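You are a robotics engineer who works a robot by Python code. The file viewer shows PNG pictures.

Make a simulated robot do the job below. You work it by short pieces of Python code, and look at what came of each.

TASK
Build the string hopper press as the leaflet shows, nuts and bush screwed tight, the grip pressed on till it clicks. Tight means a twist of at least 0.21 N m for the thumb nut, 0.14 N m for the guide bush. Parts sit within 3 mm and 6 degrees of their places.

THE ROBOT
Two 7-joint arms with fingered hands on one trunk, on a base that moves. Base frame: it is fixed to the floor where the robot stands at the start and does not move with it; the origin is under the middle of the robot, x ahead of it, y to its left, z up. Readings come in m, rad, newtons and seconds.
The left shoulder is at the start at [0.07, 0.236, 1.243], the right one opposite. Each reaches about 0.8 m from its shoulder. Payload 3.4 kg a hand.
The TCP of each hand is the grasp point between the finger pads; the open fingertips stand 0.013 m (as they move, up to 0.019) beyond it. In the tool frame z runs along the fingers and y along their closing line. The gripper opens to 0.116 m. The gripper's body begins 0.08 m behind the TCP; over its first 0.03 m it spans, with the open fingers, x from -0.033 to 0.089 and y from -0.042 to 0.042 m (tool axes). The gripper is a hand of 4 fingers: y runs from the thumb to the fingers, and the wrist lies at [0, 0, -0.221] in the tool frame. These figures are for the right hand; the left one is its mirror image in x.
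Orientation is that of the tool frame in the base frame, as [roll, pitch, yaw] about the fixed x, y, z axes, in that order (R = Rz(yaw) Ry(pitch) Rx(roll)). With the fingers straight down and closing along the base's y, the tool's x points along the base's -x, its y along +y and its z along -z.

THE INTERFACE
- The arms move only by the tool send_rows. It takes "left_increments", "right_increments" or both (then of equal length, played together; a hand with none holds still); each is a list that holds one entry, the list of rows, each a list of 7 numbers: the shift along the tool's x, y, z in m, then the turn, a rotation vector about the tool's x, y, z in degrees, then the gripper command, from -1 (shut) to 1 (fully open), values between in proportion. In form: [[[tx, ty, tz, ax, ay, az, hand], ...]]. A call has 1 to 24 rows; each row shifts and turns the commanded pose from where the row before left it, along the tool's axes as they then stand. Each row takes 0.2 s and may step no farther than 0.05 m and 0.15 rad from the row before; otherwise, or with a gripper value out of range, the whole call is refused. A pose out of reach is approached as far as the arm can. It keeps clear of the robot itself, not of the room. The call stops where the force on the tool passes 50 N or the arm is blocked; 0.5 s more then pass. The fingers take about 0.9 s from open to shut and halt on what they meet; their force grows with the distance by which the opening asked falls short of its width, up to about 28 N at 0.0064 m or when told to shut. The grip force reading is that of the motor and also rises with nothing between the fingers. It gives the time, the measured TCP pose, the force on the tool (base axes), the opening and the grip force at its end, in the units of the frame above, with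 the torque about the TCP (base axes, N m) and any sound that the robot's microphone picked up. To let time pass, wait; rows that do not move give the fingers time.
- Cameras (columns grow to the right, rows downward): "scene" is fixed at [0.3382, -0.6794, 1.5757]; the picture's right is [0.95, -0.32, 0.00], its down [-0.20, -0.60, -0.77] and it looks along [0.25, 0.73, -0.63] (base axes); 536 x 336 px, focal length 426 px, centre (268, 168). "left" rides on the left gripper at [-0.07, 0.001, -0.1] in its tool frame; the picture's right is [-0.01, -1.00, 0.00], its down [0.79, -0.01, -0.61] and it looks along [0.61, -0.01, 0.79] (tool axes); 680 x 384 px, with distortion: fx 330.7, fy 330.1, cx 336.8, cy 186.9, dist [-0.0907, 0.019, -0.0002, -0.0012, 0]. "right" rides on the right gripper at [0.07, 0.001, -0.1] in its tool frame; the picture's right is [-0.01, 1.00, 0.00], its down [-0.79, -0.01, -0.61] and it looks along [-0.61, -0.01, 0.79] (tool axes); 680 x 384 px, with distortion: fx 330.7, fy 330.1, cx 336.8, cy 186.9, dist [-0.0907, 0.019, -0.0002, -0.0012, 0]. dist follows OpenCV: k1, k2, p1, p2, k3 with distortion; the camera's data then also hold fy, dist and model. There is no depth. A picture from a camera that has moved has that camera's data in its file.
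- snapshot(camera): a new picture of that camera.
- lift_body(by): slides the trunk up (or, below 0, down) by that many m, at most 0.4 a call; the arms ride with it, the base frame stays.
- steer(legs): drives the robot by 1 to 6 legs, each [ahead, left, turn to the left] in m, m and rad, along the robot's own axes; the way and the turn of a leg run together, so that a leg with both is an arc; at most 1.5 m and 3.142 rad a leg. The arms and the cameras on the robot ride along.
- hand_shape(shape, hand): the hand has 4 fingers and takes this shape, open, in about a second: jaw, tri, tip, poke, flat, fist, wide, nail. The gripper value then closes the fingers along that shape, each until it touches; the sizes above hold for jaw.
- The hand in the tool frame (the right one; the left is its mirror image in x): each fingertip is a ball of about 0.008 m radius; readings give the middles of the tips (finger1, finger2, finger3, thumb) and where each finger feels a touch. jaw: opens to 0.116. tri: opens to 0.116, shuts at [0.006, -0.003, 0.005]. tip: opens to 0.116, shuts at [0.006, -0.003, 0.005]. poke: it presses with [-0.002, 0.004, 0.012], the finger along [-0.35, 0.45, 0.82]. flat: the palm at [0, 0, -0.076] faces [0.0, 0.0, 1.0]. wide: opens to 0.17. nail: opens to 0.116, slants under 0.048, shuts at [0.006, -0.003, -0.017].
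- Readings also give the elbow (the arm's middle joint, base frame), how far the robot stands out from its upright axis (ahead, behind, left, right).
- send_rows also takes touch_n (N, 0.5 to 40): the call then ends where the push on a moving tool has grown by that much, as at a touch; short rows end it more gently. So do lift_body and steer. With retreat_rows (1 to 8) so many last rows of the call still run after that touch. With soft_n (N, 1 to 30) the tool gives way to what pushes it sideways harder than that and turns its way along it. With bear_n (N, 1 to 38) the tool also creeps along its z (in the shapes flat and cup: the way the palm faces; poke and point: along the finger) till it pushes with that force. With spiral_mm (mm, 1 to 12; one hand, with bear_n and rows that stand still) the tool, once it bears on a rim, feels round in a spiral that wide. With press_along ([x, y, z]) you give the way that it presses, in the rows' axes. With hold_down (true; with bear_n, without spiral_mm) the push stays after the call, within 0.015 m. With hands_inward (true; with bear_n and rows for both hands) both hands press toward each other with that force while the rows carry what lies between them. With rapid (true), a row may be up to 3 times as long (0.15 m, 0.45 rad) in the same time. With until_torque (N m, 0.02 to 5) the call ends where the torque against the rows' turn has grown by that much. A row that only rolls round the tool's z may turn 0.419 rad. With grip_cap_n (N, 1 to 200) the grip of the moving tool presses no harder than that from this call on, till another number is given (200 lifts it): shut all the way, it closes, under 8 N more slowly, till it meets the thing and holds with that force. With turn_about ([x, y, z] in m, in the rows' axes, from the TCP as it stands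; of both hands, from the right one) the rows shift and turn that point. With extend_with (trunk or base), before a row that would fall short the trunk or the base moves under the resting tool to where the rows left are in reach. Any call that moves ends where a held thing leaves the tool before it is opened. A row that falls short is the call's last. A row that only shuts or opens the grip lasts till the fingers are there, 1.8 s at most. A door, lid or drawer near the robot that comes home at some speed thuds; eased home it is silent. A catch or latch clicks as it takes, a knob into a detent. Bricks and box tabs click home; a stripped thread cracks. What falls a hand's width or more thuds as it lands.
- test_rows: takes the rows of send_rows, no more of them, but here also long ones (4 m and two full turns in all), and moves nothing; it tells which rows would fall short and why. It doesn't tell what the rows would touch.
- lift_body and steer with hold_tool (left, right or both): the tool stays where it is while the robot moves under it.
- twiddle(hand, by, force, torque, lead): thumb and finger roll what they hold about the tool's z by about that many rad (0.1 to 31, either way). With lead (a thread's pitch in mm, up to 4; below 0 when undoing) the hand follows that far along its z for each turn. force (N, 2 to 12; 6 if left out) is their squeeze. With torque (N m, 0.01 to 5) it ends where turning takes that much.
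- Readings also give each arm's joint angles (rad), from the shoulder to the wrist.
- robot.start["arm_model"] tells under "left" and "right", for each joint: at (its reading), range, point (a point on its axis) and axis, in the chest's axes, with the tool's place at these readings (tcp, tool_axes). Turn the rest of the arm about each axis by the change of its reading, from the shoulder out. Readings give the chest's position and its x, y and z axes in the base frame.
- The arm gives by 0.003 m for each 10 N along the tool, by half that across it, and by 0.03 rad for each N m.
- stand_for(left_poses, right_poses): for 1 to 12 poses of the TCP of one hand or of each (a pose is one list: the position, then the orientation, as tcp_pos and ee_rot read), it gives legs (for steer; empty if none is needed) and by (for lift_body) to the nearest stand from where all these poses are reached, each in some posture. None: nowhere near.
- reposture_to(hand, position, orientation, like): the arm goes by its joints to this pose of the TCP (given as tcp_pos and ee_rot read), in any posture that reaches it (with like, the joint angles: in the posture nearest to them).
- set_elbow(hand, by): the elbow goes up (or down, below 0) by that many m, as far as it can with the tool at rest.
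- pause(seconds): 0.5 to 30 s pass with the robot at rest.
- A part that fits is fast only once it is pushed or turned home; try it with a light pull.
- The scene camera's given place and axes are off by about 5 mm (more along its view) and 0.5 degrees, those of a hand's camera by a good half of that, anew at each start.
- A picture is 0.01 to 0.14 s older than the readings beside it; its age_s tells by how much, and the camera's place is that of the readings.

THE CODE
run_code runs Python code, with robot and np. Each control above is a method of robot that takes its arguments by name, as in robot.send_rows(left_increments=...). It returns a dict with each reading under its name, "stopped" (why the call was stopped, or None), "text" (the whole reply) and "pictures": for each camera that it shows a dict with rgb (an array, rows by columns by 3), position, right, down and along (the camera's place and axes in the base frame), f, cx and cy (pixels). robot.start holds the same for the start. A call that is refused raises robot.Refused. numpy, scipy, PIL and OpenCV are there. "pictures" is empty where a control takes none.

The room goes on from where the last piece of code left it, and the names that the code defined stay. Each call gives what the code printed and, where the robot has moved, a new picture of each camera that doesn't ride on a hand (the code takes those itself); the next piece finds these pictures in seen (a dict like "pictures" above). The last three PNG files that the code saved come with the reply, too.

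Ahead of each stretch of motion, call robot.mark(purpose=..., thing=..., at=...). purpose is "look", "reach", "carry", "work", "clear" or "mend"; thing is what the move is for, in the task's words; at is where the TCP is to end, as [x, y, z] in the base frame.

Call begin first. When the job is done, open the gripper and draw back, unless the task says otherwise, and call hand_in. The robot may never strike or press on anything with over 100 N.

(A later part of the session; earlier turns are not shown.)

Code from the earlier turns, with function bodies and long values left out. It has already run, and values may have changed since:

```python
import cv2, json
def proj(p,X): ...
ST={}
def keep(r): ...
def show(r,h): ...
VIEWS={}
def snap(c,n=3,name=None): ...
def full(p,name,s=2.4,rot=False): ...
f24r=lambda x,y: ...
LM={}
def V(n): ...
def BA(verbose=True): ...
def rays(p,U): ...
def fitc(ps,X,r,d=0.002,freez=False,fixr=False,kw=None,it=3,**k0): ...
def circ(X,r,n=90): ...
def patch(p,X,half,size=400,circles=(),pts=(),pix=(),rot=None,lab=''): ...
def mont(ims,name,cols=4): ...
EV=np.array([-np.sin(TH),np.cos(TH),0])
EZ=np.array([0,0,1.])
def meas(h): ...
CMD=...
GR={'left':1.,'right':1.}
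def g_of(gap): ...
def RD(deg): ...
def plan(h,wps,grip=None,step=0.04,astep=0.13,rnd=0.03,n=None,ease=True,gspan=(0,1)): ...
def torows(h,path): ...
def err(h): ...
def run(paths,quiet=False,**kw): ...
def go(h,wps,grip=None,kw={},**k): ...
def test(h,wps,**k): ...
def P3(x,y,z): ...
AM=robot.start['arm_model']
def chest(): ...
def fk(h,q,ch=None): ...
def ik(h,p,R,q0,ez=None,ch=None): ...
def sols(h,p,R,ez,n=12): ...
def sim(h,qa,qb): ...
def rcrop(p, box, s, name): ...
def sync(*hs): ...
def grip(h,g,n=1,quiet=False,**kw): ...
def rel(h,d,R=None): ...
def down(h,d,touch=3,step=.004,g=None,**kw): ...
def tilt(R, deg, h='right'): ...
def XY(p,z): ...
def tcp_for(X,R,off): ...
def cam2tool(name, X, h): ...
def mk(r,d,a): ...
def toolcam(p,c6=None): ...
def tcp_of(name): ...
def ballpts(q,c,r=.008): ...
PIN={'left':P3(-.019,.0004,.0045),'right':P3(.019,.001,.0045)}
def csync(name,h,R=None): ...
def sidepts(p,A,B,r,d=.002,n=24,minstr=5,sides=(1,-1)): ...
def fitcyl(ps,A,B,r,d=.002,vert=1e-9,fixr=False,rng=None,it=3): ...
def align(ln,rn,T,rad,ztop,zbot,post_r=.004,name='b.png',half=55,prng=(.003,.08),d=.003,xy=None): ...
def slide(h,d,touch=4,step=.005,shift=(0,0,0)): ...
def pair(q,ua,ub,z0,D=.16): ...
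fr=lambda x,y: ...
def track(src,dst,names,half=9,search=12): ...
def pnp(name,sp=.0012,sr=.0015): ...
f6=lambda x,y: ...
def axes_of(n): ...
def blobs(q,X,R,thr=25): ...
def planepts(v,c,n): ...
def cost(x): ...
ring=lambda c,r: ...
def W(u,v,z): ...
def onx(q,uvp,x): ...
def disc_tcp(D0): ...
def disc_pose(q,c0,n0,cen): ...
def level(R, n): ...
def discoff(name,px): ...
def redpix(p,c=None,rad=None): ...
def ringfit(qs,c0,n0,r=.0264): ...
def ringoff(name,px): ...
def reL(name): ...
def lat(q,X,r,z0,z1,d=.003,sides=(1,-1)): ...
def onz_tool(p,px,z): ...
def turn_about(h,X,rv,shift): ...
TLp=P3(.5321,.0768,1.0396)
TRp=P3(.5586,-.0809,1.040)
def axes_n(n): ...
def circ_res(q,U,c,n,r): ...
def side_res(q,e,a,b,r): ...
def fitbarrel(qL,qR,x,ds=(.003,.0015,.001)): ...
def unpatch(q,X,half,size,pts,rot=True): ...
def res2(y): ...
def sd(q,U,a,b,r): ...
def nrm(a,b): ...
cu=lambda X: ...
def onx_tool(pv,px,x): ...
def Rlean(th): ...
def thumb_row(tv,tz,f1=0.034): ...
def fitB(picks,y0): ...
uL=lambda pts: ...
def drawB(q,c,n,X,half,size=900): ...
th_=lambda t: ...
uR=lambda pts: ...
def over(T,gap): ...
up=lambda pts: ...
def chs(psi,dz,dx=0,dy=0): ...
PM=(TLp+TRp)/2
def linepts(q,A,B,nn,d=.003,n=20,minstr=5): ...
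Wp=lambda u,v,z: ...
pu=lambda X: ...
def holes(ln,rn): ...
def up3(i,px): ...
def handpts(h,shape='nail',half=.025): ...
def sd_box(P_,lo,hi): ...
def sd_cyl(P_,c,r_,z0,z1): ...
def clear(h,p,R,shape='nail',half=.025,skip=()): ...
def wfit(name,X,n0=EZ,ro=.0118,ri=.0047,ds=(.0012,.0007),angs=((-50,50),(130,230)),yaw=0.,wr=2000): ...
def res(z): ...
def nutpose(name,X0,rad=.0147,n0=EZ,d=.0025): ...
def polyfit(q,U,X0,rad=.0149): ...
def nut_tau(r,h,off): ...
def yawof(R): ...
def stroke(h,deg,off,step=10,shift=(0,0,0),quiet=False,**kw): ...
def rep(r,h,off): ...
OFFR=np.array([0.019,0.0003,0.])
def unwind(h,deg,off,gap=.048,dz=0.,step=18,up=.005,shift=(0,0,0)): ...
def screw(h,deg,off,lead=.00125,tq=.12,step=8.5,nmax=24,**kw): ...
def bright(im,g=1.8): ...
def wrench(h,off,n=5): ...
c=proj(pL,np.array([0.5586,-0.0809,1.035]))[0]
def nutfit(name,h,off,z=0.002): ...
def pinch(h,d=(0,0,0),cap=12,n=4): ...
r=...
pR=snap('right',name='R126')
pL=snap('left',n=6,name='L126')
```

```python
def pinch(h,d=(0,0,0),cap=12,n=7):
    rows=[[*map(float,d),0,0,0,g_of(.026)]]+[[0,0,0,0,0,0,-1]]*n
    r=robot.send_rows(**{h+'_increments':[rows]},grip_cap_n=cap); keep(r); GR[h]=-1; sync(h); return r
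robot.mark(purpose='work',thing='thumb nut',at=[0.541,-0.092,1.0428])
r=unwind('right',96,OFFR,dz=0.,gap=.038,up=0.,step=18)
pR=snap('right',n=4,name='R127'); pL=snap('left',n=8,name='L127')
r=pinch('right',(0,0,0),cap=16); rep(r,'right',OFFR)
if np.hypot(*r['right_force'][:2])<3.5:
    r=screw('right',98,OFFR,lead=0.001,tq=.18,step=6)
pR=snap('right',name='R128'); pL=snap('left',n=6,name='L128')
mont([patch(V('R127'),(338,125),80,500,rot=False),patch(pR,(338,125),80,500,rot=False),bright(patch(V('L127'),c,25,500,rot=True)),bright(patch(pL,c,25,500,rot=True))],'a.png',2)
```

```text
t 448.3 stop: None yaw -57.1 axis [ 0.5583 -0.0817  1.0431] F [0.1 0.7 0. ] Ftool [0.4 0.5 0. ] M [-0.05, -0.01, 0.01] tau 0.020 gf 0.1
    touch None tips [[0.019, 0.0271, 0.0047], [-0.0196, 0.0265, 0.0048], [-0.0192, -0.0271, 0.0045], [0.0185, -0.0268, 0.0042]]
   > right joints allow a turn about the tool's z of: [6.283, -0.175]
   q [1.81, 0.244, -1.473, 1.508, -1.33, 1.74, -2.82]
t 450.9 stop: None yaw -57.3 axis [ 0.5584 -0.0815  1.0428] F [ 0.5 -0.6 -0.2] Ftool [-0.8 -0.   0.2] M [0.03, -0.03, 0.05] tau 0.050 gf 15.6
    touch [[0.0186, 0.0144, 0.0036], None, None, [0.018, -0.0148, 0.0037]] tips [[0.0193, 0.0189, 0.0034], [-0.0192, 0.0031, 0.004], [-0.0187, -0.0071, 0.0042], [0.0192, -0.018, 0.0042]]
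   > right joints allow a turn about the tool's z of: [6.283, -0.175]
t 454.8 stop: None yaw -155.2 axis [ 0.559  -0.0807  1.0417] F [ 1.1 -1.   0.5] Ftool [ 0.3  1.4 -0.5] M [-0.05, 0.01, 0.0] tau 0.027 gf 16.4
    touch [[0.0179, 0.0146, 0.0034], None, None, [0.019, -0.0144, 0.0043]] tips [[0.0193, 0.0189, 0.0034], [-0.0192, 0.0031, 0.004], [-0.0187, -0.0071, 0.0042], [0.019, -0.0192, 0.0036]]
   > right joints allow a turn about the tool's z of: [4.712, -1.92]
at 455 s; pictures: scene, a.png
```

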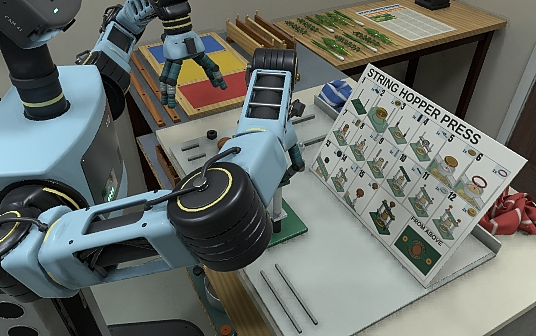

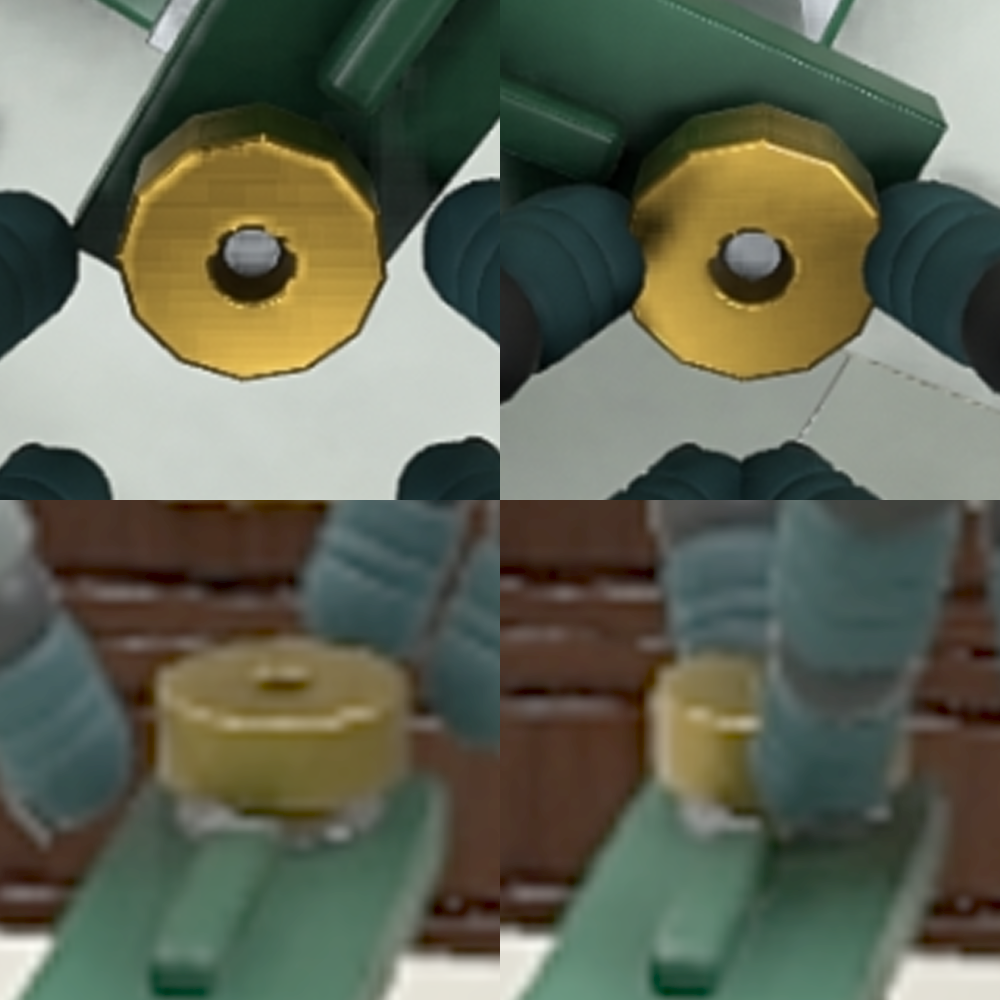

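```python
def vshift(n0,n1,xs=range(334,352),ys=(290,316)):
    a=V(n0)['acc']; b=V(n1)['acc']; f=lambda im:((im[...,0]+im[...,1])/2-im[...,2])
    A=f(a); B=f(b); best=[]
    for dy in np.arange(-5,1.01,.05):
        M=np.float32([[1,0,0],[0,1,dy]]); Aw=cv2.warpAffine(A,M,(680,384),flags=cv2.INTER_LINEAR)
        u=Aw[ys[0]:ys[1]][:,list(xs)].mean(1); v=B[ys[0]:ys[1]][:,list(xs)].mean(1); best.append((np.corrcoef(u,v)[0,1],dy))
    return max(best)
for n in ['L116','L121','L123','L125','L127']: print(n,np.round(vshift('L114',n),3))
print('L128',np.round(vshift('L127','L128',xs=range(349,353)),3))
pL=V('L127'); c2=proj(pL,np.array([0.5321,0.0768,1.033]))[0]
mont([bright(patch(pL,c2,22,600,rot=True,circles=[[*TLp[:2],1.0293,.012],[*TLp[:2],1.0396,.004]]),1.2),bright(patch(pL,c,22,600,rot=True,circles=[[*TRp[:2],1.0293,.012],[*TRp[:2],1.0433,.0147]]))],'a.png',2)
```

```text
L116 [ 0.999 -0.6  ]
L121 [ 0.993 -1.4  ]
L123 [ 0.984 -2.2  ]
L125 [ 0.978 -2.5  ]
L127 [ 0.975 -2.8  ]
L128 [ 0.982 -0.85 ]
at 455 s; pictures: a.png
```

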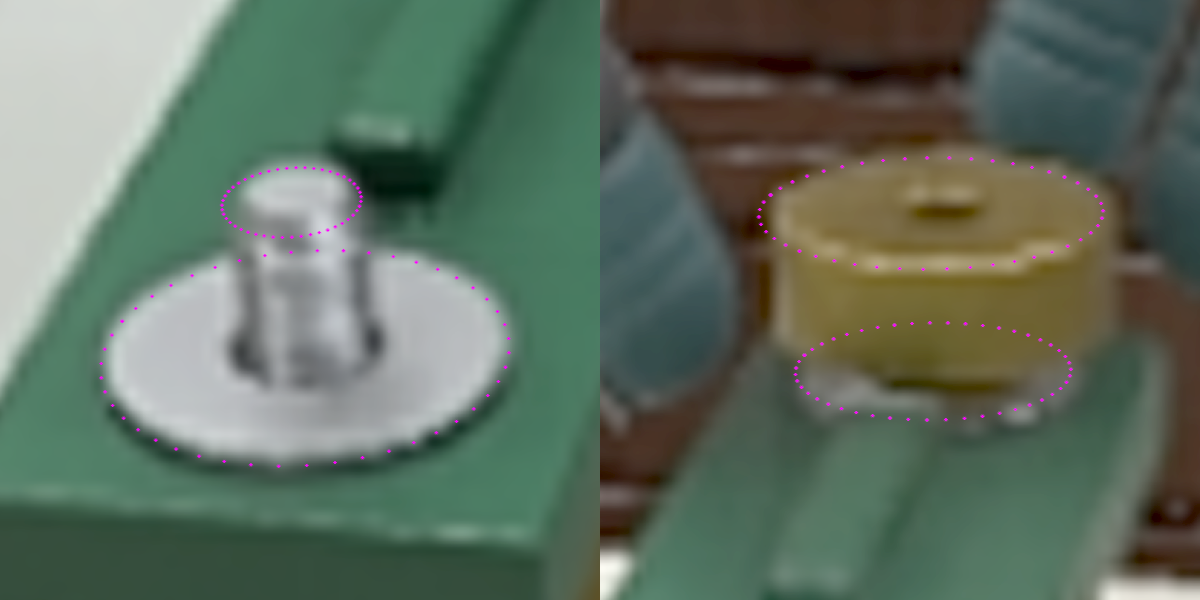

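```python
robot.mark(purpose='work',thing='thumb nut',at=[0.541,-0.092,1.0425])
r=unwind('right',98,OFFR,dz=0.0003,gap=.038,up=0.,step=18)
pL=snap('left',n=8,name='L129'); print(np.round(vshift('L114','L129'),3))
r=pinch('right',(0,0,0),cap=16); rep(r,'right',OFFR)
if np.hypot(*r['right_force'][:2])<3.5:
    r=screw('right',98,OFFR,lead=0.001,tq=.18,step=6)
pR=snap('right',name='R130'); pL=snap('left',n=6,name='L130')
mont([patch(pR,(338,125),80,500,rot=False),bright(patch(pL,c,25,500,rot=True))],'a.png',2)
```

```text
t 457.9 stop: None yaw -57.2 axis [ 0.5597 -0.0798  1.0438] F [ 0.4  1.7 -0.6] Ftool [1.  1.4 0.6] M [-0.02, -0.02, 0.02] tau 0.047 gf 0.1
    touch None tips [[0.0186, 0.0269, 0.0038], [-0.0193, 0.0266, 0.004], [-0.0192, -0.0267, 0.0044], [0.0184, -0.0271, 0.005]]
   > right joints allow a turn about the tool's z of: [6.283, -0.175]
   q [1.799, 0.237, -1.468, 1.508, -1.346, 1.742, -2.815]
[ 0.967 -2.85 ]
t 460.0 stop: None yaw -57.2 axis [ 0.5578 -0.0793  1.0432] F [-1.3 -1.4  0. ] Ftool [-0.2 -1.9  0. ] M [0.03, -0.04, -0.04] tau -0.076 gf 16.6
    touch [[0.0189, 0.013, 0.0038], None, None, [0.0181, -0.0144, 0.0039]] tips [[0.019, 0.0178, 0.0042], [-0.0191, 0.0046, -0.0008], [-0.0185, -0.0055, -0.0003], [0.0184, -0.0189, 0.0041]]
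   > right joints allow a turn about the tool's z of: [6.283, -0.175]
t 465.5 stop: stopped in row 17 (right hand): the torque grew by the amount asked; the commanded pose is now the measured one yaw -154.5 axis [ 0.5596 -0.0815  1.0431] F [ 0.8 -2.   0.7] Ftool [-0.5  2.1 -0.7] M [-0.01, 0.01, 0.23] tau 0.270 gf 16.0
    touch [[0.0179, 0.0152, 0.0038], None, None, [0.0186, -0.0129, 0.0044]] tips [[0.0181, 0.0197, 0.0042], [-0.0191, 0.0046, -0.0008], [-0.0185, -0.0055, -0.0003], [0.0185, -0.0184, 0.0042]]
   > right joints allow a turn about the tool's z of: [4.712, -1.92]
   > stopped in row 17 (right hand): the torque grew by the amount asked; the commanded pose is now the measured one
halt
at 466 s; pictures: scene, a.png
```

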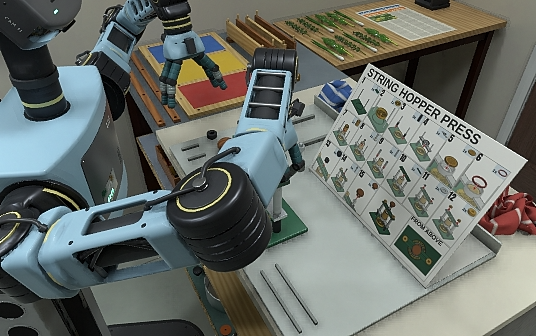

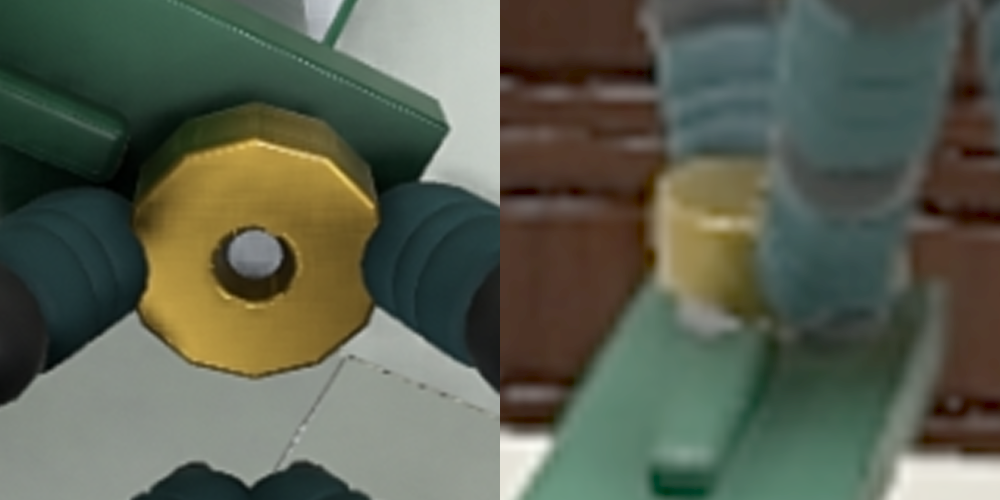

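```python
F,M,t0=wrench('right',OFFR,3)
robot.mark(purpose='work',thing='thumb nut',at=[0.541,-0.091,1.043])
r=robot.send_rows(right_increments=[[[0,.0002,0,0,0,2,-1],[0,.0002,0,0,0,2,-1]]],turn_about=list(OFFR),grip_cap_n=20); keep(r); sync('right'); rep(r,'right',OFFR)
F,M,t1=wrench('right',OFFR,3)
pR=snap('right',name='R131'); pL=snap('left',n=6,name='L131')
mont([patch(V('R130'),(338,125),80,500,rot=False),patch(pR,(338,125),80,500,rot=False),patch(V('L127'),(350,200),130,500,rot=True),patch(pL,(350,200),130,500,rot=True)],'a.png',2)
```

```text
F [ 0.54 -1.47  0.  ] Ftool [-0.41  1.51 -0.01] M [-0.013  0.013  0.187] Mz [0.19, 0.2, 0.17] tau 0.215
t 468.1 stop: None yaw -158.2 axis [ 0.559  -0.0806  1.0434] F [ 0.3 -2.4  0.3] Ftool [-1.   2.2 -0.3] M [-0.02, 0.01, 0.18] tau 0.222 gf 20.3
    touch [[0.0184, 0.0136, 0.0039], None, None, [0.0202, -0.0144, 0.005]] tips [[0.0188, 0.0187, 0.0043], [-0.0191, 0.0046, -0.0008], [-0.0185, -0.0055, -0.0003], [0.0187, -0.0183, 0.0039]]
   > right joints allow a turn about the tool's z of: [4.712, -2.094]
F [-0.01 -2.5  -0.14] Ftool [-1.31  2.13  0.14] M [-0.03   0.03   0.143] Mz [0.12, 0.17, 0.14] tau 0.184
at 470 s; pictures: scene, a.png
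```

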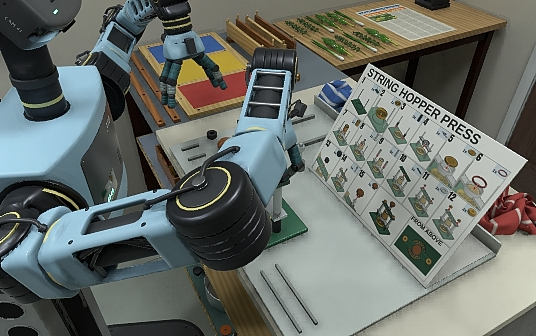

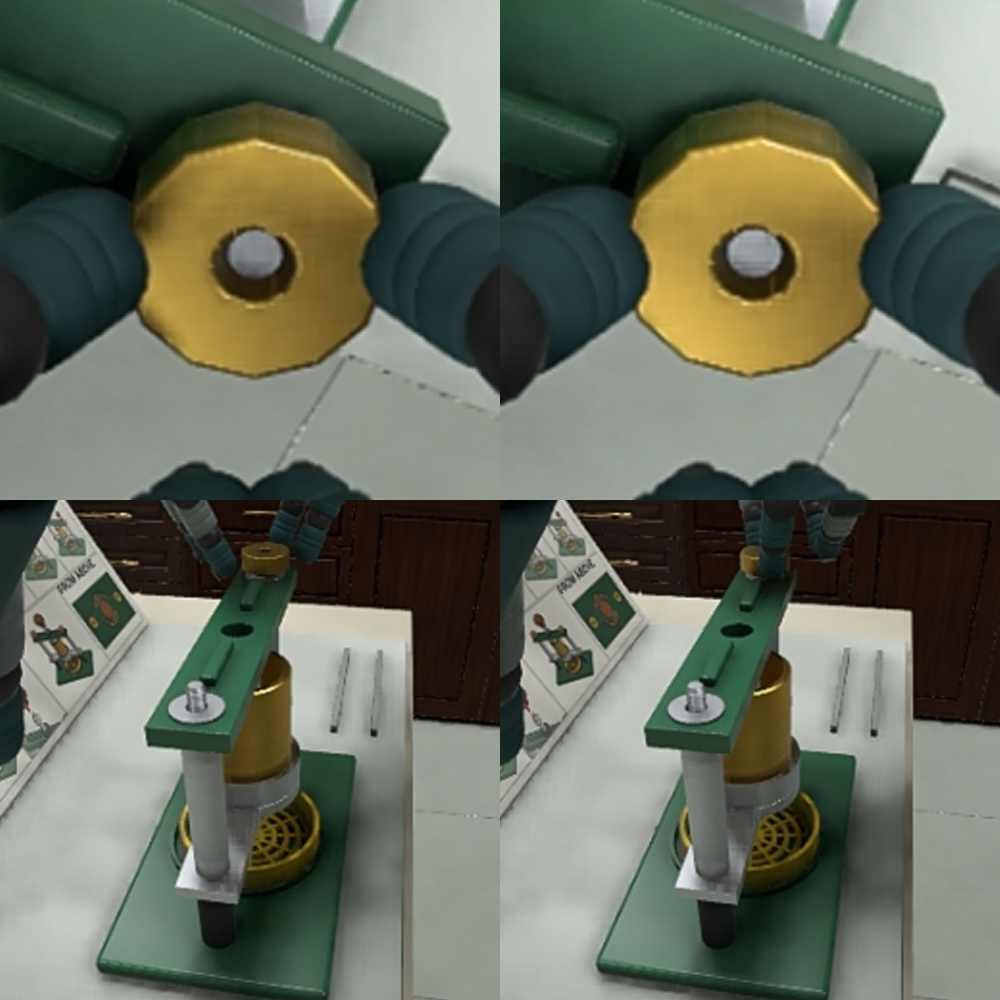

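```python
robot.mark(purpose='work',thing='thumb nut',at=[0.545,-0.095,1.043])
r=unwind('right',60,OFFR,dz=0.,gap=.038,up=0.,step=18)
pR=snap('right',name='R132')
r=pinch('right',(0,0,0),cap=22); rep(r,'right',OFFR)
pR=snap('right',name='R133')
if np.hypot(*r['right_force'][:2])<3.5:
    r=screw('right',54,OFFR,lead=0.0005,tq=.32,step=3)
F,M,t1=wrench('right',OFFR,3)
pR=snap('right',name='R134'); pL=snap('left',n=6,name='L134')
mont([patch(V('R133'),(338,125),80,500,rot=False),patch(pR,(338,125),80,500,rot=False),patch(V('L127'),(350,200),130,500,rot=True),patch(pL,(350,200),130,500,rot=True)],'a.png',2)
```

```text
t 472.3 stop: None yaw -98.6 axis [ 0.5589 -0.0813  1.0424] F [ 0.  -0.1 -0.7] Ftool [-0.1  0.   0.7] M [0.01, -0.01, 0.02] tau 0.020 gf 0.1
    touch None tips [[0.0187, 0.0283, 0.0044], [-0.0194, 0.0265, 0.0034], [-0.0192, -0.027, 0.0039], [0.0178, -0.0272, 0.0033]]
   > right joints allow a turn about the tool's z of: [5.76, -0.873]
   q [1.841, 0.288, -1.504, 1.585, -1.299, 1.709, -2.068]
t 474.6 stop: None yaw -98.7 axis [ 0.559  -0.0813  1.0425] F [-0.4 -0.7  0.6] Ftool [-0.7 -0.4 -0.6] M [-0.02, -0.04, -0.1] tau -0.108 gf 22.0
    touch [[0.0193, 0.0136, 0.0042], None, None, [0.0176, -0.0138, 0.0024]] tips [[0.0184, 0.0198, 0.0033], [-0.0191, 0.0052, -0.0018], [-0.0187, -0.0054, -0.001], [0.0193, -0.0191, 0.0029]]
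   > right joints allow a turn about the tool's z of: [5.76, -0.873]
t 478.8 stop: stopped in row 12 (right hand): the torque grew by the amount asked; the commanded pose is now the measured one yaw -130.6 axis [ 0.558  -0.0802  1.0432] F [ 0.8 -0.9  0.1] Ftool [-0.4  1.1 -0.1] M [-0.02, -0.02, 0.25] tau 0.272 gf 22.0
    touch [[0.0178, 0.0137, 0.0044], None, None, [0.0183, -0.0142, 0.0031]] tips [[0.0184, 0.0198, 0.0033], [-0.0191, 0.0052, -0.0018], [-0.0187, -0.0054, -0.001], [0.0173, -0.0184, 0.0045]]
   > right joints allow a turn about the tool's z of: [5.061, -1.571]
   > stopped in row 12 (right hand): the torque grew by the amount asked; the commanded pose is now the measured one
halt
F [ 0.65 -1.26 -0.17] Ftool [-0.75  1.21  0.16] M [-0.017  0.007  0.247] Mz [0.28, 0.27, 0.19] tau 0.270
at 480 s; pictures: scene, a.png
```

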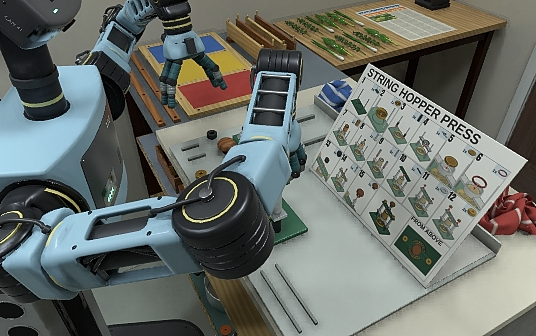

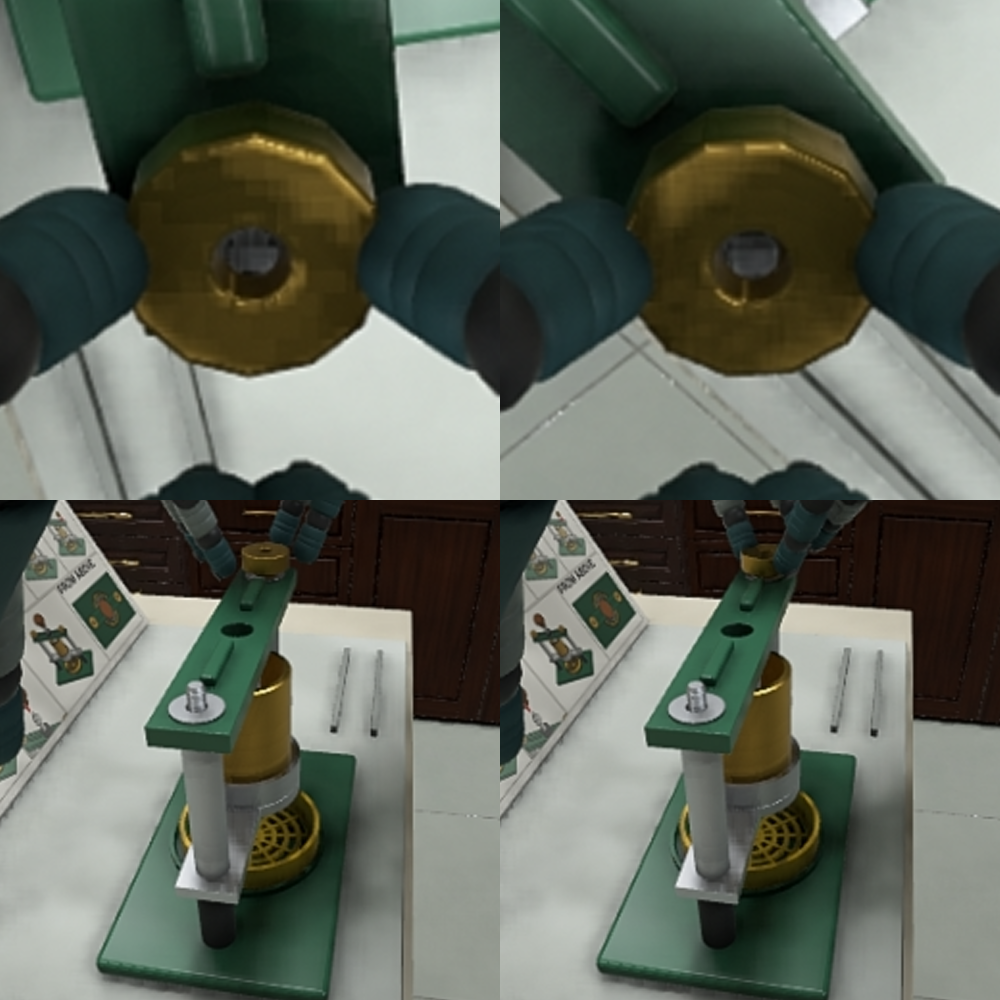

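```python
robot.mark(purpose='work',thing='thumb nut',at=[0.543,-0.093,1.043])
r=screw('right',18,OFFR,lead=0.0005,tq=.14,step=3)
F,M,t1=wrench('right',OFFR,3)
pR=snap('right',name='R135'); pL=snap('left',n=6,name='L135')
mont([patch(V('R134'),(338,125),80,500,rot=False),patch(pR,(338,125),80,500,rot=False),patch(V('L127'),(350,200),130,500,rot=True),patch(pL,(350,200),130,500,rot=True)],'a.png',2)
```

```text
t 482.4 stop: stopped in row 6 (right hand): the torque grew by the amount asked; the commanded pose is now the measured one yaw -143.6 axis [ 0.5594 -0.0809  1.0433] F [ 1.3 -1.   1.1] Ftool [ 0.2  1.6 -1.1] M [0.03, 0.01, 0.32] tau 0.351 gf 21.9
    touch [[0.0172, 0.0147, 0.0038], None, None, [0.0186, -0.0134, 0.0032]] tips [[0.0184, 0.0198, 0.0033], [-0.0191, 0.0052, -0.0018], [-0.0187, -0.0054, -0.001], [0.0183, -0.0195, 0.0041]]
   > right joints allow a turn about the tool's z of: [4.887, -1.745]
   > stopped in row 6 (right hand): the torque grew by the amount asked; the commanded pose is now the measured one
halt
F [ 0.65 -0.93 -0.14] Ftool [-0.22  1.11  0.13] M [-0.01   0.033  0.337] Mz [0.36, 0.34, 0.31] tau 0.358
at 484 s; pictures: scene, a.png
```

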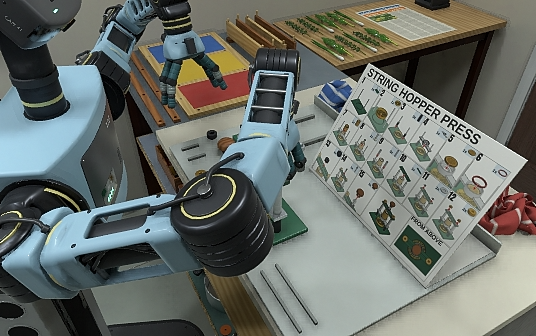

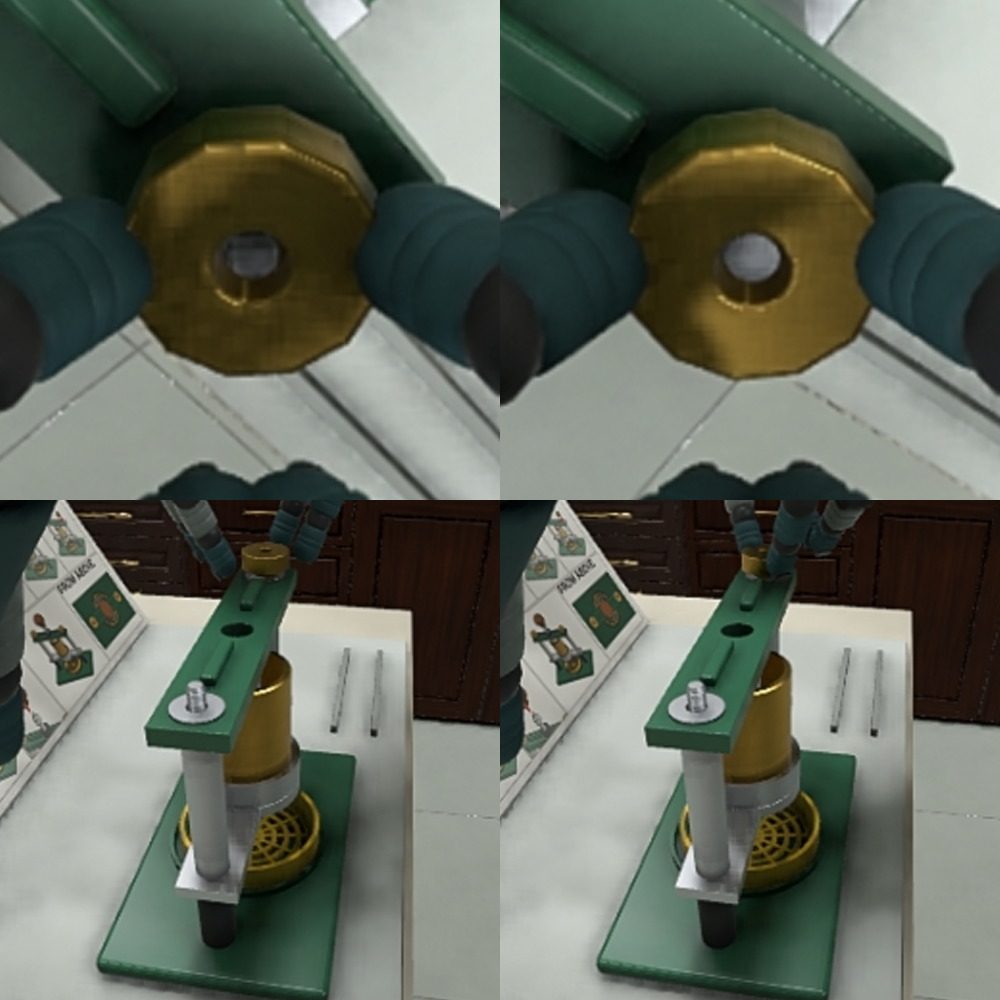

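```python
print(np.array(AM['left']['range']).round(2).tolist())
rg=np.array(AM['left']['range']); c0,A0=chest()
qL=np.array(ST['left_joint angles'])
def marg(q): m=np.minimum(q-rg[:,0],rg[:,1]-q); return round(m[:6].min(),2),int(m[:6].argmin())+1,round(q[6],2)
PL=PIN['left']
T={'nutL':(LM['nutL'],[60,110,170]),'hover':(XY(LM['nutL'],1.08),[110,170]),'postL':(XY(TLp,1.046),[170,90,0,-90,-170]),'bush':(P3(.5091,.3212,.88),[-90,0,90,170]),'centre':(XY(PM,1.04),[170,0,-170]),'rod':(P3(.6933,.1133,.935),[-90,90,170]),'rodup':(XY(PM,1.13),[-90,90,170]),'knob':(P3(.533,.2505,.885),[-90,0,90]),'knobup':(XY(PM,1.12),[-90,0,90])}
for dz in (0,.05,.10):
    print('dz',dz); ch=(c0+EZ*dz,A0)
    for k,(X,ys) in T.items():
        o=[]
        for y in ys:
            R=RD(y); q0=qL.copy(); q0[6]=0.1+np.radians(y)*0.9
            q,e,el=ik('left',tcp_for(X,R,PL*[1,1,0]),R,q0,ch=ch); o.append((y,e,marg(q)))
        print('  ',k,o)
```

```text
[[-1.15, 2.97], [-0.4, 2.57], [-2.57, 2.57], [0.03, 2.51], [-2.86, 2.86], [-2.01, 2.01], [-3.0, 3.0]]
dz 0
   nutL [(60, np.float64(19.3), (np.float64(0.0), 4, np.float64(1.07))), (110, np.float64(13.0), (np.float64(0.0), 4, np.float64(1.88))), (170, np.float64(11.3), (np.float64(0.0), 4, np.float64(2.84)))]
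   hover [(110, np.float64(0.0), (np.float64(0.08), 4, np.float64(2.03))), (170, np.float64(0.0), (np.float64(0.09), 4, np.float64(3.0)))]
   postL [(170, np.float64(0.0), (np.float64(0.34), 6, np.float64(2.97))), (90, np.float64(0.0), (np.float64(0.36), 6, np.float64(1.65))), (0, np.float64(0.0), (np.float64(0.31), 4, np.float64(0.12))), (-90, np.float64(0.0), (np.float64(0.31), 6, np.float64(-1.53))), (-170, np.float64(0.0), (np.float64(0.31), 6, np.float64(-2.96)))]
   bush [(-90, np.float64(0.0), (np.float64(0.16), 4, np.float64(-2.37))), (0, np.float64(0.0), (np.float64(0.07), 4, np.float64(-0.71))), (90, np.float64(0.0), (np.float64(0.12), 4, np.float64(0.93))), (170, np.float64(0.0), (np.float64(0.21), 4, np.float64(2.25)))]
   centre [(170, np.float64(0.0), (np.float64(0.48), 6, np.float64(3.0))), (0, np.float64(0.0), (np.float64(0.41), 6, np.float64(0.19))), (-170, np.float64(0.0), (np.float64(0.37), 6, np.float64(-2.89)))]
   rod [(-90, np.float64(0.0), (np.float64(0.51), 6, np.float64(-2.01))), (90, np.float64(0.0), (np.float64(0.52), 6, np.float64(1.17))), (170, np.float64(0.0), (np.float64(0.52), 6, np.float64(2.49)))]
   rodup [(-90, np.float64(0.0), (np.float64(0.22), 6, np.float64(-1.49))), (90, np.float64(0.0), (np.float64(0.25), 6, np.float64(1.64))), (170, np.float64(0.0), (np.float64(0.24), 6, np.float64(2.98)))]
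   knob [(-90, np.float64(0.0), (np.float64(0.15), 4, np.float64(-2.09))), (0, np.float64(0.0), (np.float64(0.08), 4, np.float64(-0.41))), (90, np.float64(0.0), (np.float64(0.16), 4, np.float64(1.2)))]
   knobup [(-90, np.float64(0.0), (np.float64(0.23), 6, np.float64(-1.49))), (0, np.float64(0.0), (np.float64(0.27), 6, np.float64(0.14))), (90, np.float64(0.0), (np.float64(0.27), 6, np.float64(1.65)))]
dz 0.05
   nutL [(60, np.float64(12.4), (np.float64(0.0), 4, np.float64(0.86))), (110, np.float64(6.1), (np.float64(0.0), 4, np.float64(1.67))), (170, np.float64(4.4), (np.float64(0.0), 4, np.float64(2.62)))]
   hover [(110, np.float64(3.1), (np.float64(0.0), 4, np.float64(2.16))), (170, np.float64(1.4), (np.float64(0.0), 4, np.float64(3.0)))]
   postL [(170, np.float64(0.0), (np.float64(0.37), 4, np.float64(2.99))), (90, np.float64(0.0), (np.float64(0.35), 4, np.float64(1.68))), (0, np.float64(0.0), (np.float64(0.24), 4, np.float64(0.14))), (-90, np.float64(0.0), (np.float64(0.26), 4, np.float64(-1.52))), (-170, np.float64(0.0), (np.float64(0.35), 4, np.float64(-2.95)))]
   bush [(-90, np.float64(0.0), (np.float64(0.2), 4, np.float64(-2.35))), (0, np.float64(0.0), (np.float64(0.12), 4, np.float64(-0.69))), (90, np.float64(0.0), (np.float64(0.17), 4, np.float64(0.95))), (170, np.float64(0.0), (np.float64(0.25), 4, np.float64(2.26)))]
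   centre [(170, np.float64(0.0), (np.float64(0.58), 3, np.float64(3.0))), (0, np.float64(0.0), (np.float64(0.47), 4, np.float64(0.22))), (-170, np.float64(0.0), (np.float64(0.46), 6, np.float64(-2.87)))]
   rod [(-90, np.float64(0.0), (np.float64(0.62), 6, np.float64(-2.0))), (90, np.float64(0.0), (np.float64(0.62), 6, np.float64(1.18))), (170, np.float64(0.0), (np.float64(0.62), 6, np.float64(2.5)))]
   rodup [(-90, np.float64(0.0), (np.float64(0.31), 6, np.float64(-1.46))), (90, np.float64(0.0), (np.float64(0.35), 6, np.float64(1.68))), (170, np.float64(0.0), (np.float64(0.36), 6, np.float64(3.0)))]
   knob [(-90, np.float64(0.0), (np.float64(0.19), 4, np.float64(-2.07))), (0, np.float64(0.0), (np.float64(0.12), 4, np.float64(-0.39))), (90, np.float64(0.0), (np.float64(0.2), 4, np.float64(1.21)))]
   knobup [(-90, np.float64(0.0), (np.float64(0.33), 6, np.float64(-1.46))), (0, np.float64(0.0), (np.float64(0.36), 6, np.float64(0.17))), (90, np.float64(0.0), (np.float64(0.36), 6, np.float64(1.68)))]
dz 0.1
   nutL [(60, np.float64(0.0), (np.float64(0.01), 4, np.float64(1.3))), (110, np.float64(0.0), (np.float64(0.05), 4, np.float64(2.12))), (170, np.float64(0.0), (np.float64(0.06), 4, np.float64(3.0)))]
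   hover [(110, np.float64(11.9), (np.float64(0.0), 4, np.float64(2.1))), (170, np.float64(10.1), (np.float64(0.0), 4, np.float64(3.0)))]
   postL [(170, np.float64(0.0), (np.float64(0.34), 4, np.float64(3.0))), (90, np.float64(0.0), (np.float64(0.32), 4, np.float64(1.7))), (0, np.float64(0.0), (np.float64(0.21), 4, np.float64(0.16))), (-90, np.float64(0.0), (np.float64(0.22), 4, np.float64(-1.5))), (-170, np.float64(0.0), (np.float64(0.32), 4, np.float64(-2.93)))]
   bush [(-90, np.float64(0.0), (np.float64(0.28), 4, np.float64(-2.3))), (0, np.float64(0.0), (np.float64(0.2), 4, np.float64(-0.64))), (90, np.float64(0.0), (np.float64(0.25), 4, np.float64(0.99))), (170, np.float64(0.0), (np.float64(0.33), 4, np.float64(2.3)))]
   centre [(170, np.float64(0.0), (np.float64(0.41), 3, np.float64(3.0))), (0, np.float64(0.0), (np.float64(0.44), 4, np.float64(0.25))), (-170, np.float64(0.0), (np.float64(0.54), 4, np.float64(-2.85)))]
   rod [(-90, np.float64(0.0), (np.float64(0.69), 3, np.float64(-2.0))), (90, np.float64(0.0), (np.float64(0.7), 3, np.float64(1.17))), (170, np.float64(0.0), (np.float64(0.7), 3, np.float64(2.49)))]
   rodup [(-90, np.float64(0.0), (np.float64(0.4), 6, np.float64(-1.44))), (90, np.float64(0.0), (np.float64(0.43), 6, np.float64(1.71))), (170, np.float64(0.0), (np.float64(0.52), 6, np.float64(3.0)))]
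   knob [(-90, np.float64(0.0), (np.float64(0.27), 4, np.float64(-2.03))), (0, np.float64(0.0), (np.float64(0.2), 4, np.float64(-0.35))), (90, np.float64(0.0), (np.float64(0.28), 4, np.float64(1.25)))]
   knobup [(-90, np.float64(0.0), (np.float64(0.42), 6, np.float64(-1.43))), (0, np.float64(0.0), (np.float64(0.44), 6, np.float64(0.2))), (90, np.float64(0.0), (np.float64(0.45), 6, np.float64(1.72)))]
at 484 s; pictures: none, as the robot has not moved
```

```python
fw=np.array([np.cos(-.234),np.sin(-.234),0])
for back,dz in ((.05,0),(.07,0),(.07,.05)):
    print('back',back,'dz',dz); ch=(c0+EZ*dz-fw*back,A0)
    for k,(X,ys) in T.items():
        o=[]
        for y in ys:
            R=RD(y); q0=qL.copy(); q0[6]=0.1+np.radians(y)*0.9
            q,e,el=ik('left',tcp_for(X,R,PL*[1,1,0]),R,q0,ch=ch); o.append((y,float(e),*map(float,marg(q))))
        print('  ',k,o)
print([k for k in VIEWS if k.startswith('L')][-60:])
```

```text
back 0.05 dz 0
   nutL [(60, 0.0, 0.02, 4.0, 1.15), (110, 0.0, 0.08, 4.0, 1.97), (170, 0.0, 0.09, 4.0, 2.94)]
   hover [(110, 0.0, 0.21, 6.0, 1.94), (170, 0.0, 0.18, 6.0, 2.92)]
   postL [(170, 0.0, 0.33, 6.0, 2.86), (90, 0.0, 0.35, 6.0, 1.53), (0, 0.0, 0.34, 6.0, 0.01), (-90, 0.0, 0.31, 6.0, -1.64), (-170, 0.9, 0.0, 6.0, -3.0)]
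   bush [(-90, 0.0, 0.31, 4.0, -2.32), (0, 0.0, 0.23, 4.0, -0.66), (90, 0.0, 0.29, 4.0, 0.95), (170, 0.0, 0.38, 4.0, 2.27)]
   centre [(170, 0.0, 0.38, 6.0, 2.9), (0, 0.0, 0.39, 6.0, 0.06), (-170, 0.0, 0.28, 6.0, -3.0)]
   rod [(-90, 0.0, 0.51, 6.0, -2.14), (90, 0.0, 0.52, 6.0, 1.03), (170, 0.0, 0.51, 6.0, 2.34)]
   rodup [(-90, 0.0, 0.2, 6.0, -1.63), (90, 0.0, 0.23, 6.0, 1.5), (170, 0.0, 0.22, 6.0, 2.84)]
   knob [(-90, 0.0, 0.33, 4.0, -2.09), (0, 0.0, 0.26, 4.0, -0.42), (90, 0.0, 0.35, 4.0, 1.16)]
   knobup [(-90, 0.0, 0.22, 6.0, -1.62), (0, 0.0, 0.24, 6.0, 0.0), (90, 0.0, 0.25, 6.0, 1.51)]
back 0.07 dz 0
   nutL [(60, 0.0, 0.1, 4.0, 1.11), (110, 0.0, 0.15, 4.0, 1.94), (170, 0.0, 0.17, 4.0, 2.91)]
   hover [(110, 0.0, 0.21, 6.0, 1.9), (170, 0.0, 0.19, 6.0, 2.88)]
   postL [(170, 0.0, 0.33, 6.0, 2.81), (90, 0.0, 0.34, 6.0, 1.48), (0, 0.0, 0.33, 6.0, -0.04), (-90, 0.0, 0.31, 6.0, -1.69), (-170, 6.0, 0.0, 6.0, -3.0)]
   bush [(-90, 0.0, 0.38, 4.0, -2.32), (0, 0.0, 0.3, 4.0, -0.66), (90, 0.0, 0.37, 4.0, 0.95), (170, 0.0, 0.45, 4.0, 2.27)]
   centre [(170, 0.0, 0.38, 6.0, 2.84), (0, 0.0, 0.38, 6.0, -0.0), (-170, 3.1, 0.07, 6.0, -3.0)]
   rod [(-90, 0.0, 0.51, 6.0, -2.2), (90, 0.0, 0.51, 6.0, 0.96), (170, 0.0, 0.51, 6.0, 2.27)]
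   rodup [(-90, 0.0, 0.19, 6.0, -1.69), (90, 0.0, 0.22, 6.0, 1.44), (170, 0.0, 0.21, 6.0, 2.78)]
   knob [(-90, 0.0, 0.41, 4.0, -2.1), (0, 0.0, 0.34, 4.0, -0.44), (90, 0.0, 0.43, 4.0, 1.14)]
   knobup [(-90, 0.0, 0.21, 6.0, -1.68), (0, 0.0, 0.24, 6.0, -0.05), (90, 0.0, 0.24, 6.0, 1.45)]
back 0.07 dz 0.05
   nutL [(60, 0.0, 0.15, 4.0, 1.13), (110, 0.0, 0.2, 4.0, 1.96), (170, 0.0, 0.22, 4.0, 2.93)]
   hover [(110, 0.0, 0.22, 4.0, 1.9), (170, 0.0, 0.24, 4.0, 2.88)]
   postL [(170, 0.0, 0.43, 6.0, 2.83), (90, 0.0, 0.44, 6.0, 1.5), (0, 0.0, 0.43, 6.0, -0.02), (-90, 0.0, 0.41, 6.0, -1.67), (-170, 6.3, 0.15, 6.0, -3.0)]
   bush [(-90, 0.0, 0.42, 4.0, -2.3), (0, 0.0, 0.34, 4.0, -0.64), (90, 0.0, 0.41, 4.0, 0.96), (170, 0.0, 0.49, 4.0, 2.28)]
   centre [(170, 0.0, 0.46, 6.0, 2.87), (0, 0.0, 0.47, 6.0, 0.02), (-170, 2.6, 0.23, 6.0, -3.0)]
   rod [(-90, 0.0, 0.61, 6.0, -2.2), (90, 0.0, 0.6, 6.0, 0.96), (170, 0.0, 0.6, 6.0, 2.27)]
   rodup [(-90, 0.0, 0.29, 6.0, -1.65), (90, 0.0, 0.31, 6.0, 1.48), (170, 0.0, 0.3, 6.0, 2.82)]
   knob [(-90, 0.0, 0.45, 4.0, -2.09), (0, 0.0, 0.38, 4.0, -0.42), (90, 0.0, 0.47, 4.0, 1.15)]
   knobup [(-90, 0.0, 0.31, 6.0, -1.65), (0, 0.0, 0.33, 6.0, -0.02), (90, 0.0, 0.33, 6.0, 1.49)]
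['L69', 'L70', 'L71', 'L73', 'L74', 'L75', 'L76', 'L77', 'L78', 'L79', 'L80', 'L81', 'L82', 'L83', 'L84', 'L85', 'L86', 'L87', 'L88', 'L89', 'L90', 'L91', 'L92', 'L93', 'L94', 'L95', 'L96', 'L97', 'L98', 'L99', 'L100', 'L104', 'L105', 'L106', 'L107', 'L109', 'L110', 'L111', 'L112', 'L113', 'L114', 'L115', 'L116', 'L117', 'L118', 'L119', 'L120', 'L121', 'L122', 'L123', 'L124', 'L125', 'L126', 'L127', 'L128', 'L129', 'L130', 'L131', 'L134', 'L135']
at 484 s; pictures: none, as the robot has not moved
```

```python
p,R=CMD['right']; Ry=RD(yawof(R)); 
OBS_R=(XY(PM-EV*.175,1.09),tilt(RD(90),15))
tgt=OBS_R[0]+fw*.065
robot.mark(purpose='clear',thing='thumb nut',at=list(map(float,tgt)))
grip('right',g_of(.05),quiet=True)
path=plan('right',[(p+EZ*.04,R),(XY(p*.5+tgt*.5,1.10),RD(160)),(tgt,OBS_R[1])],1.,rnd=.02,gspan=(.15,.6))
print(len(path),robot.test_rows(right_increments=[torows('right',path[:24])])['text'])
```

```text
20 every row is in reach
right fingertips at the last pose, as now bent (base frame): [[0.606, -0.213, 1.081], [0.602, -0.176, 1.091], [0.666, -0.166, 1.091], [0.672, -0.201, 1.082]]
at 485 s; pictures: scene
```

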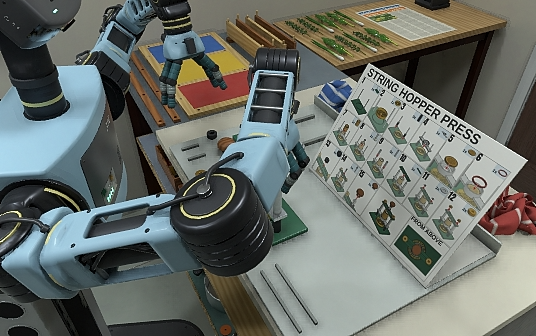

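```python
r=run({'right':path})
robot.mark(purpose='reach',thing='thumb nut',at=[0.462,0.165,0.95])
r=robot.steer(legs=[[-0.065,0,0]]); show(r,'left'); show(r,'right'); sync('left','right'); print(r['robot x, y, heading'])
pR=snap('right',n=6,name='R136'); pL=snap('left',n=6,name='L136')
Xs=[TLp,TRp,LM['nutL'],XY(PM,1.0268)]
mont([patch(V('R136'),TLp,60,600,pts=Xs),patch(V('L136'),TLp,60,600,pts=Xs)],'a.png',2)
full(pR,'b.png',2,True); full(pL,'c.png',2,True)
```

```text
t 489.7 stop: None | right pos [0.6375, -0.1887, 1.0895] rot [3.14, 0.261, -1.409] F [-0.3, 0.0, 0.4] M [0.0, -0.01, 0.01] gap 0.1157 gf 0.0 q [1.998, 0.38, -1.738, 1.15, -0.965, 1.627, 0.398]
   > right joints allow a turn about the tool's z of: [2.967, -3.491]
   err mm,mrad [-0.6  0.9 -0.5] [-1.   1.4 -7.1]
t 491.6 stop: None | left pos [0.3898, 0.2067, 1.0913] rot [-3.131, -0.249, -1.254] F [0.0, 0.5, 0.3] M [0.03, -0.01, -0.02] gap 0.1158 gf 0.1 q [2.253, 1.655, -1.45, 2.501, -0.918, 1.81, 1.562]
t 491.6 stop: None | right pos [0.5734, -0.1744, 1.0899] rot [3.14, 0.261, -1.409] F [-0.1, 0.3, -1.1] M [-0.01, -0.01, 0.01] gap 0.1157 gf 0.1 q [1.998, 0.38, -1.738, 1.152, -0.965, 1.627, 0.398]
[0.074, 0.0168, -0.234]
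at 492 s; pictures: scene, a.png, b.png, c.png
```

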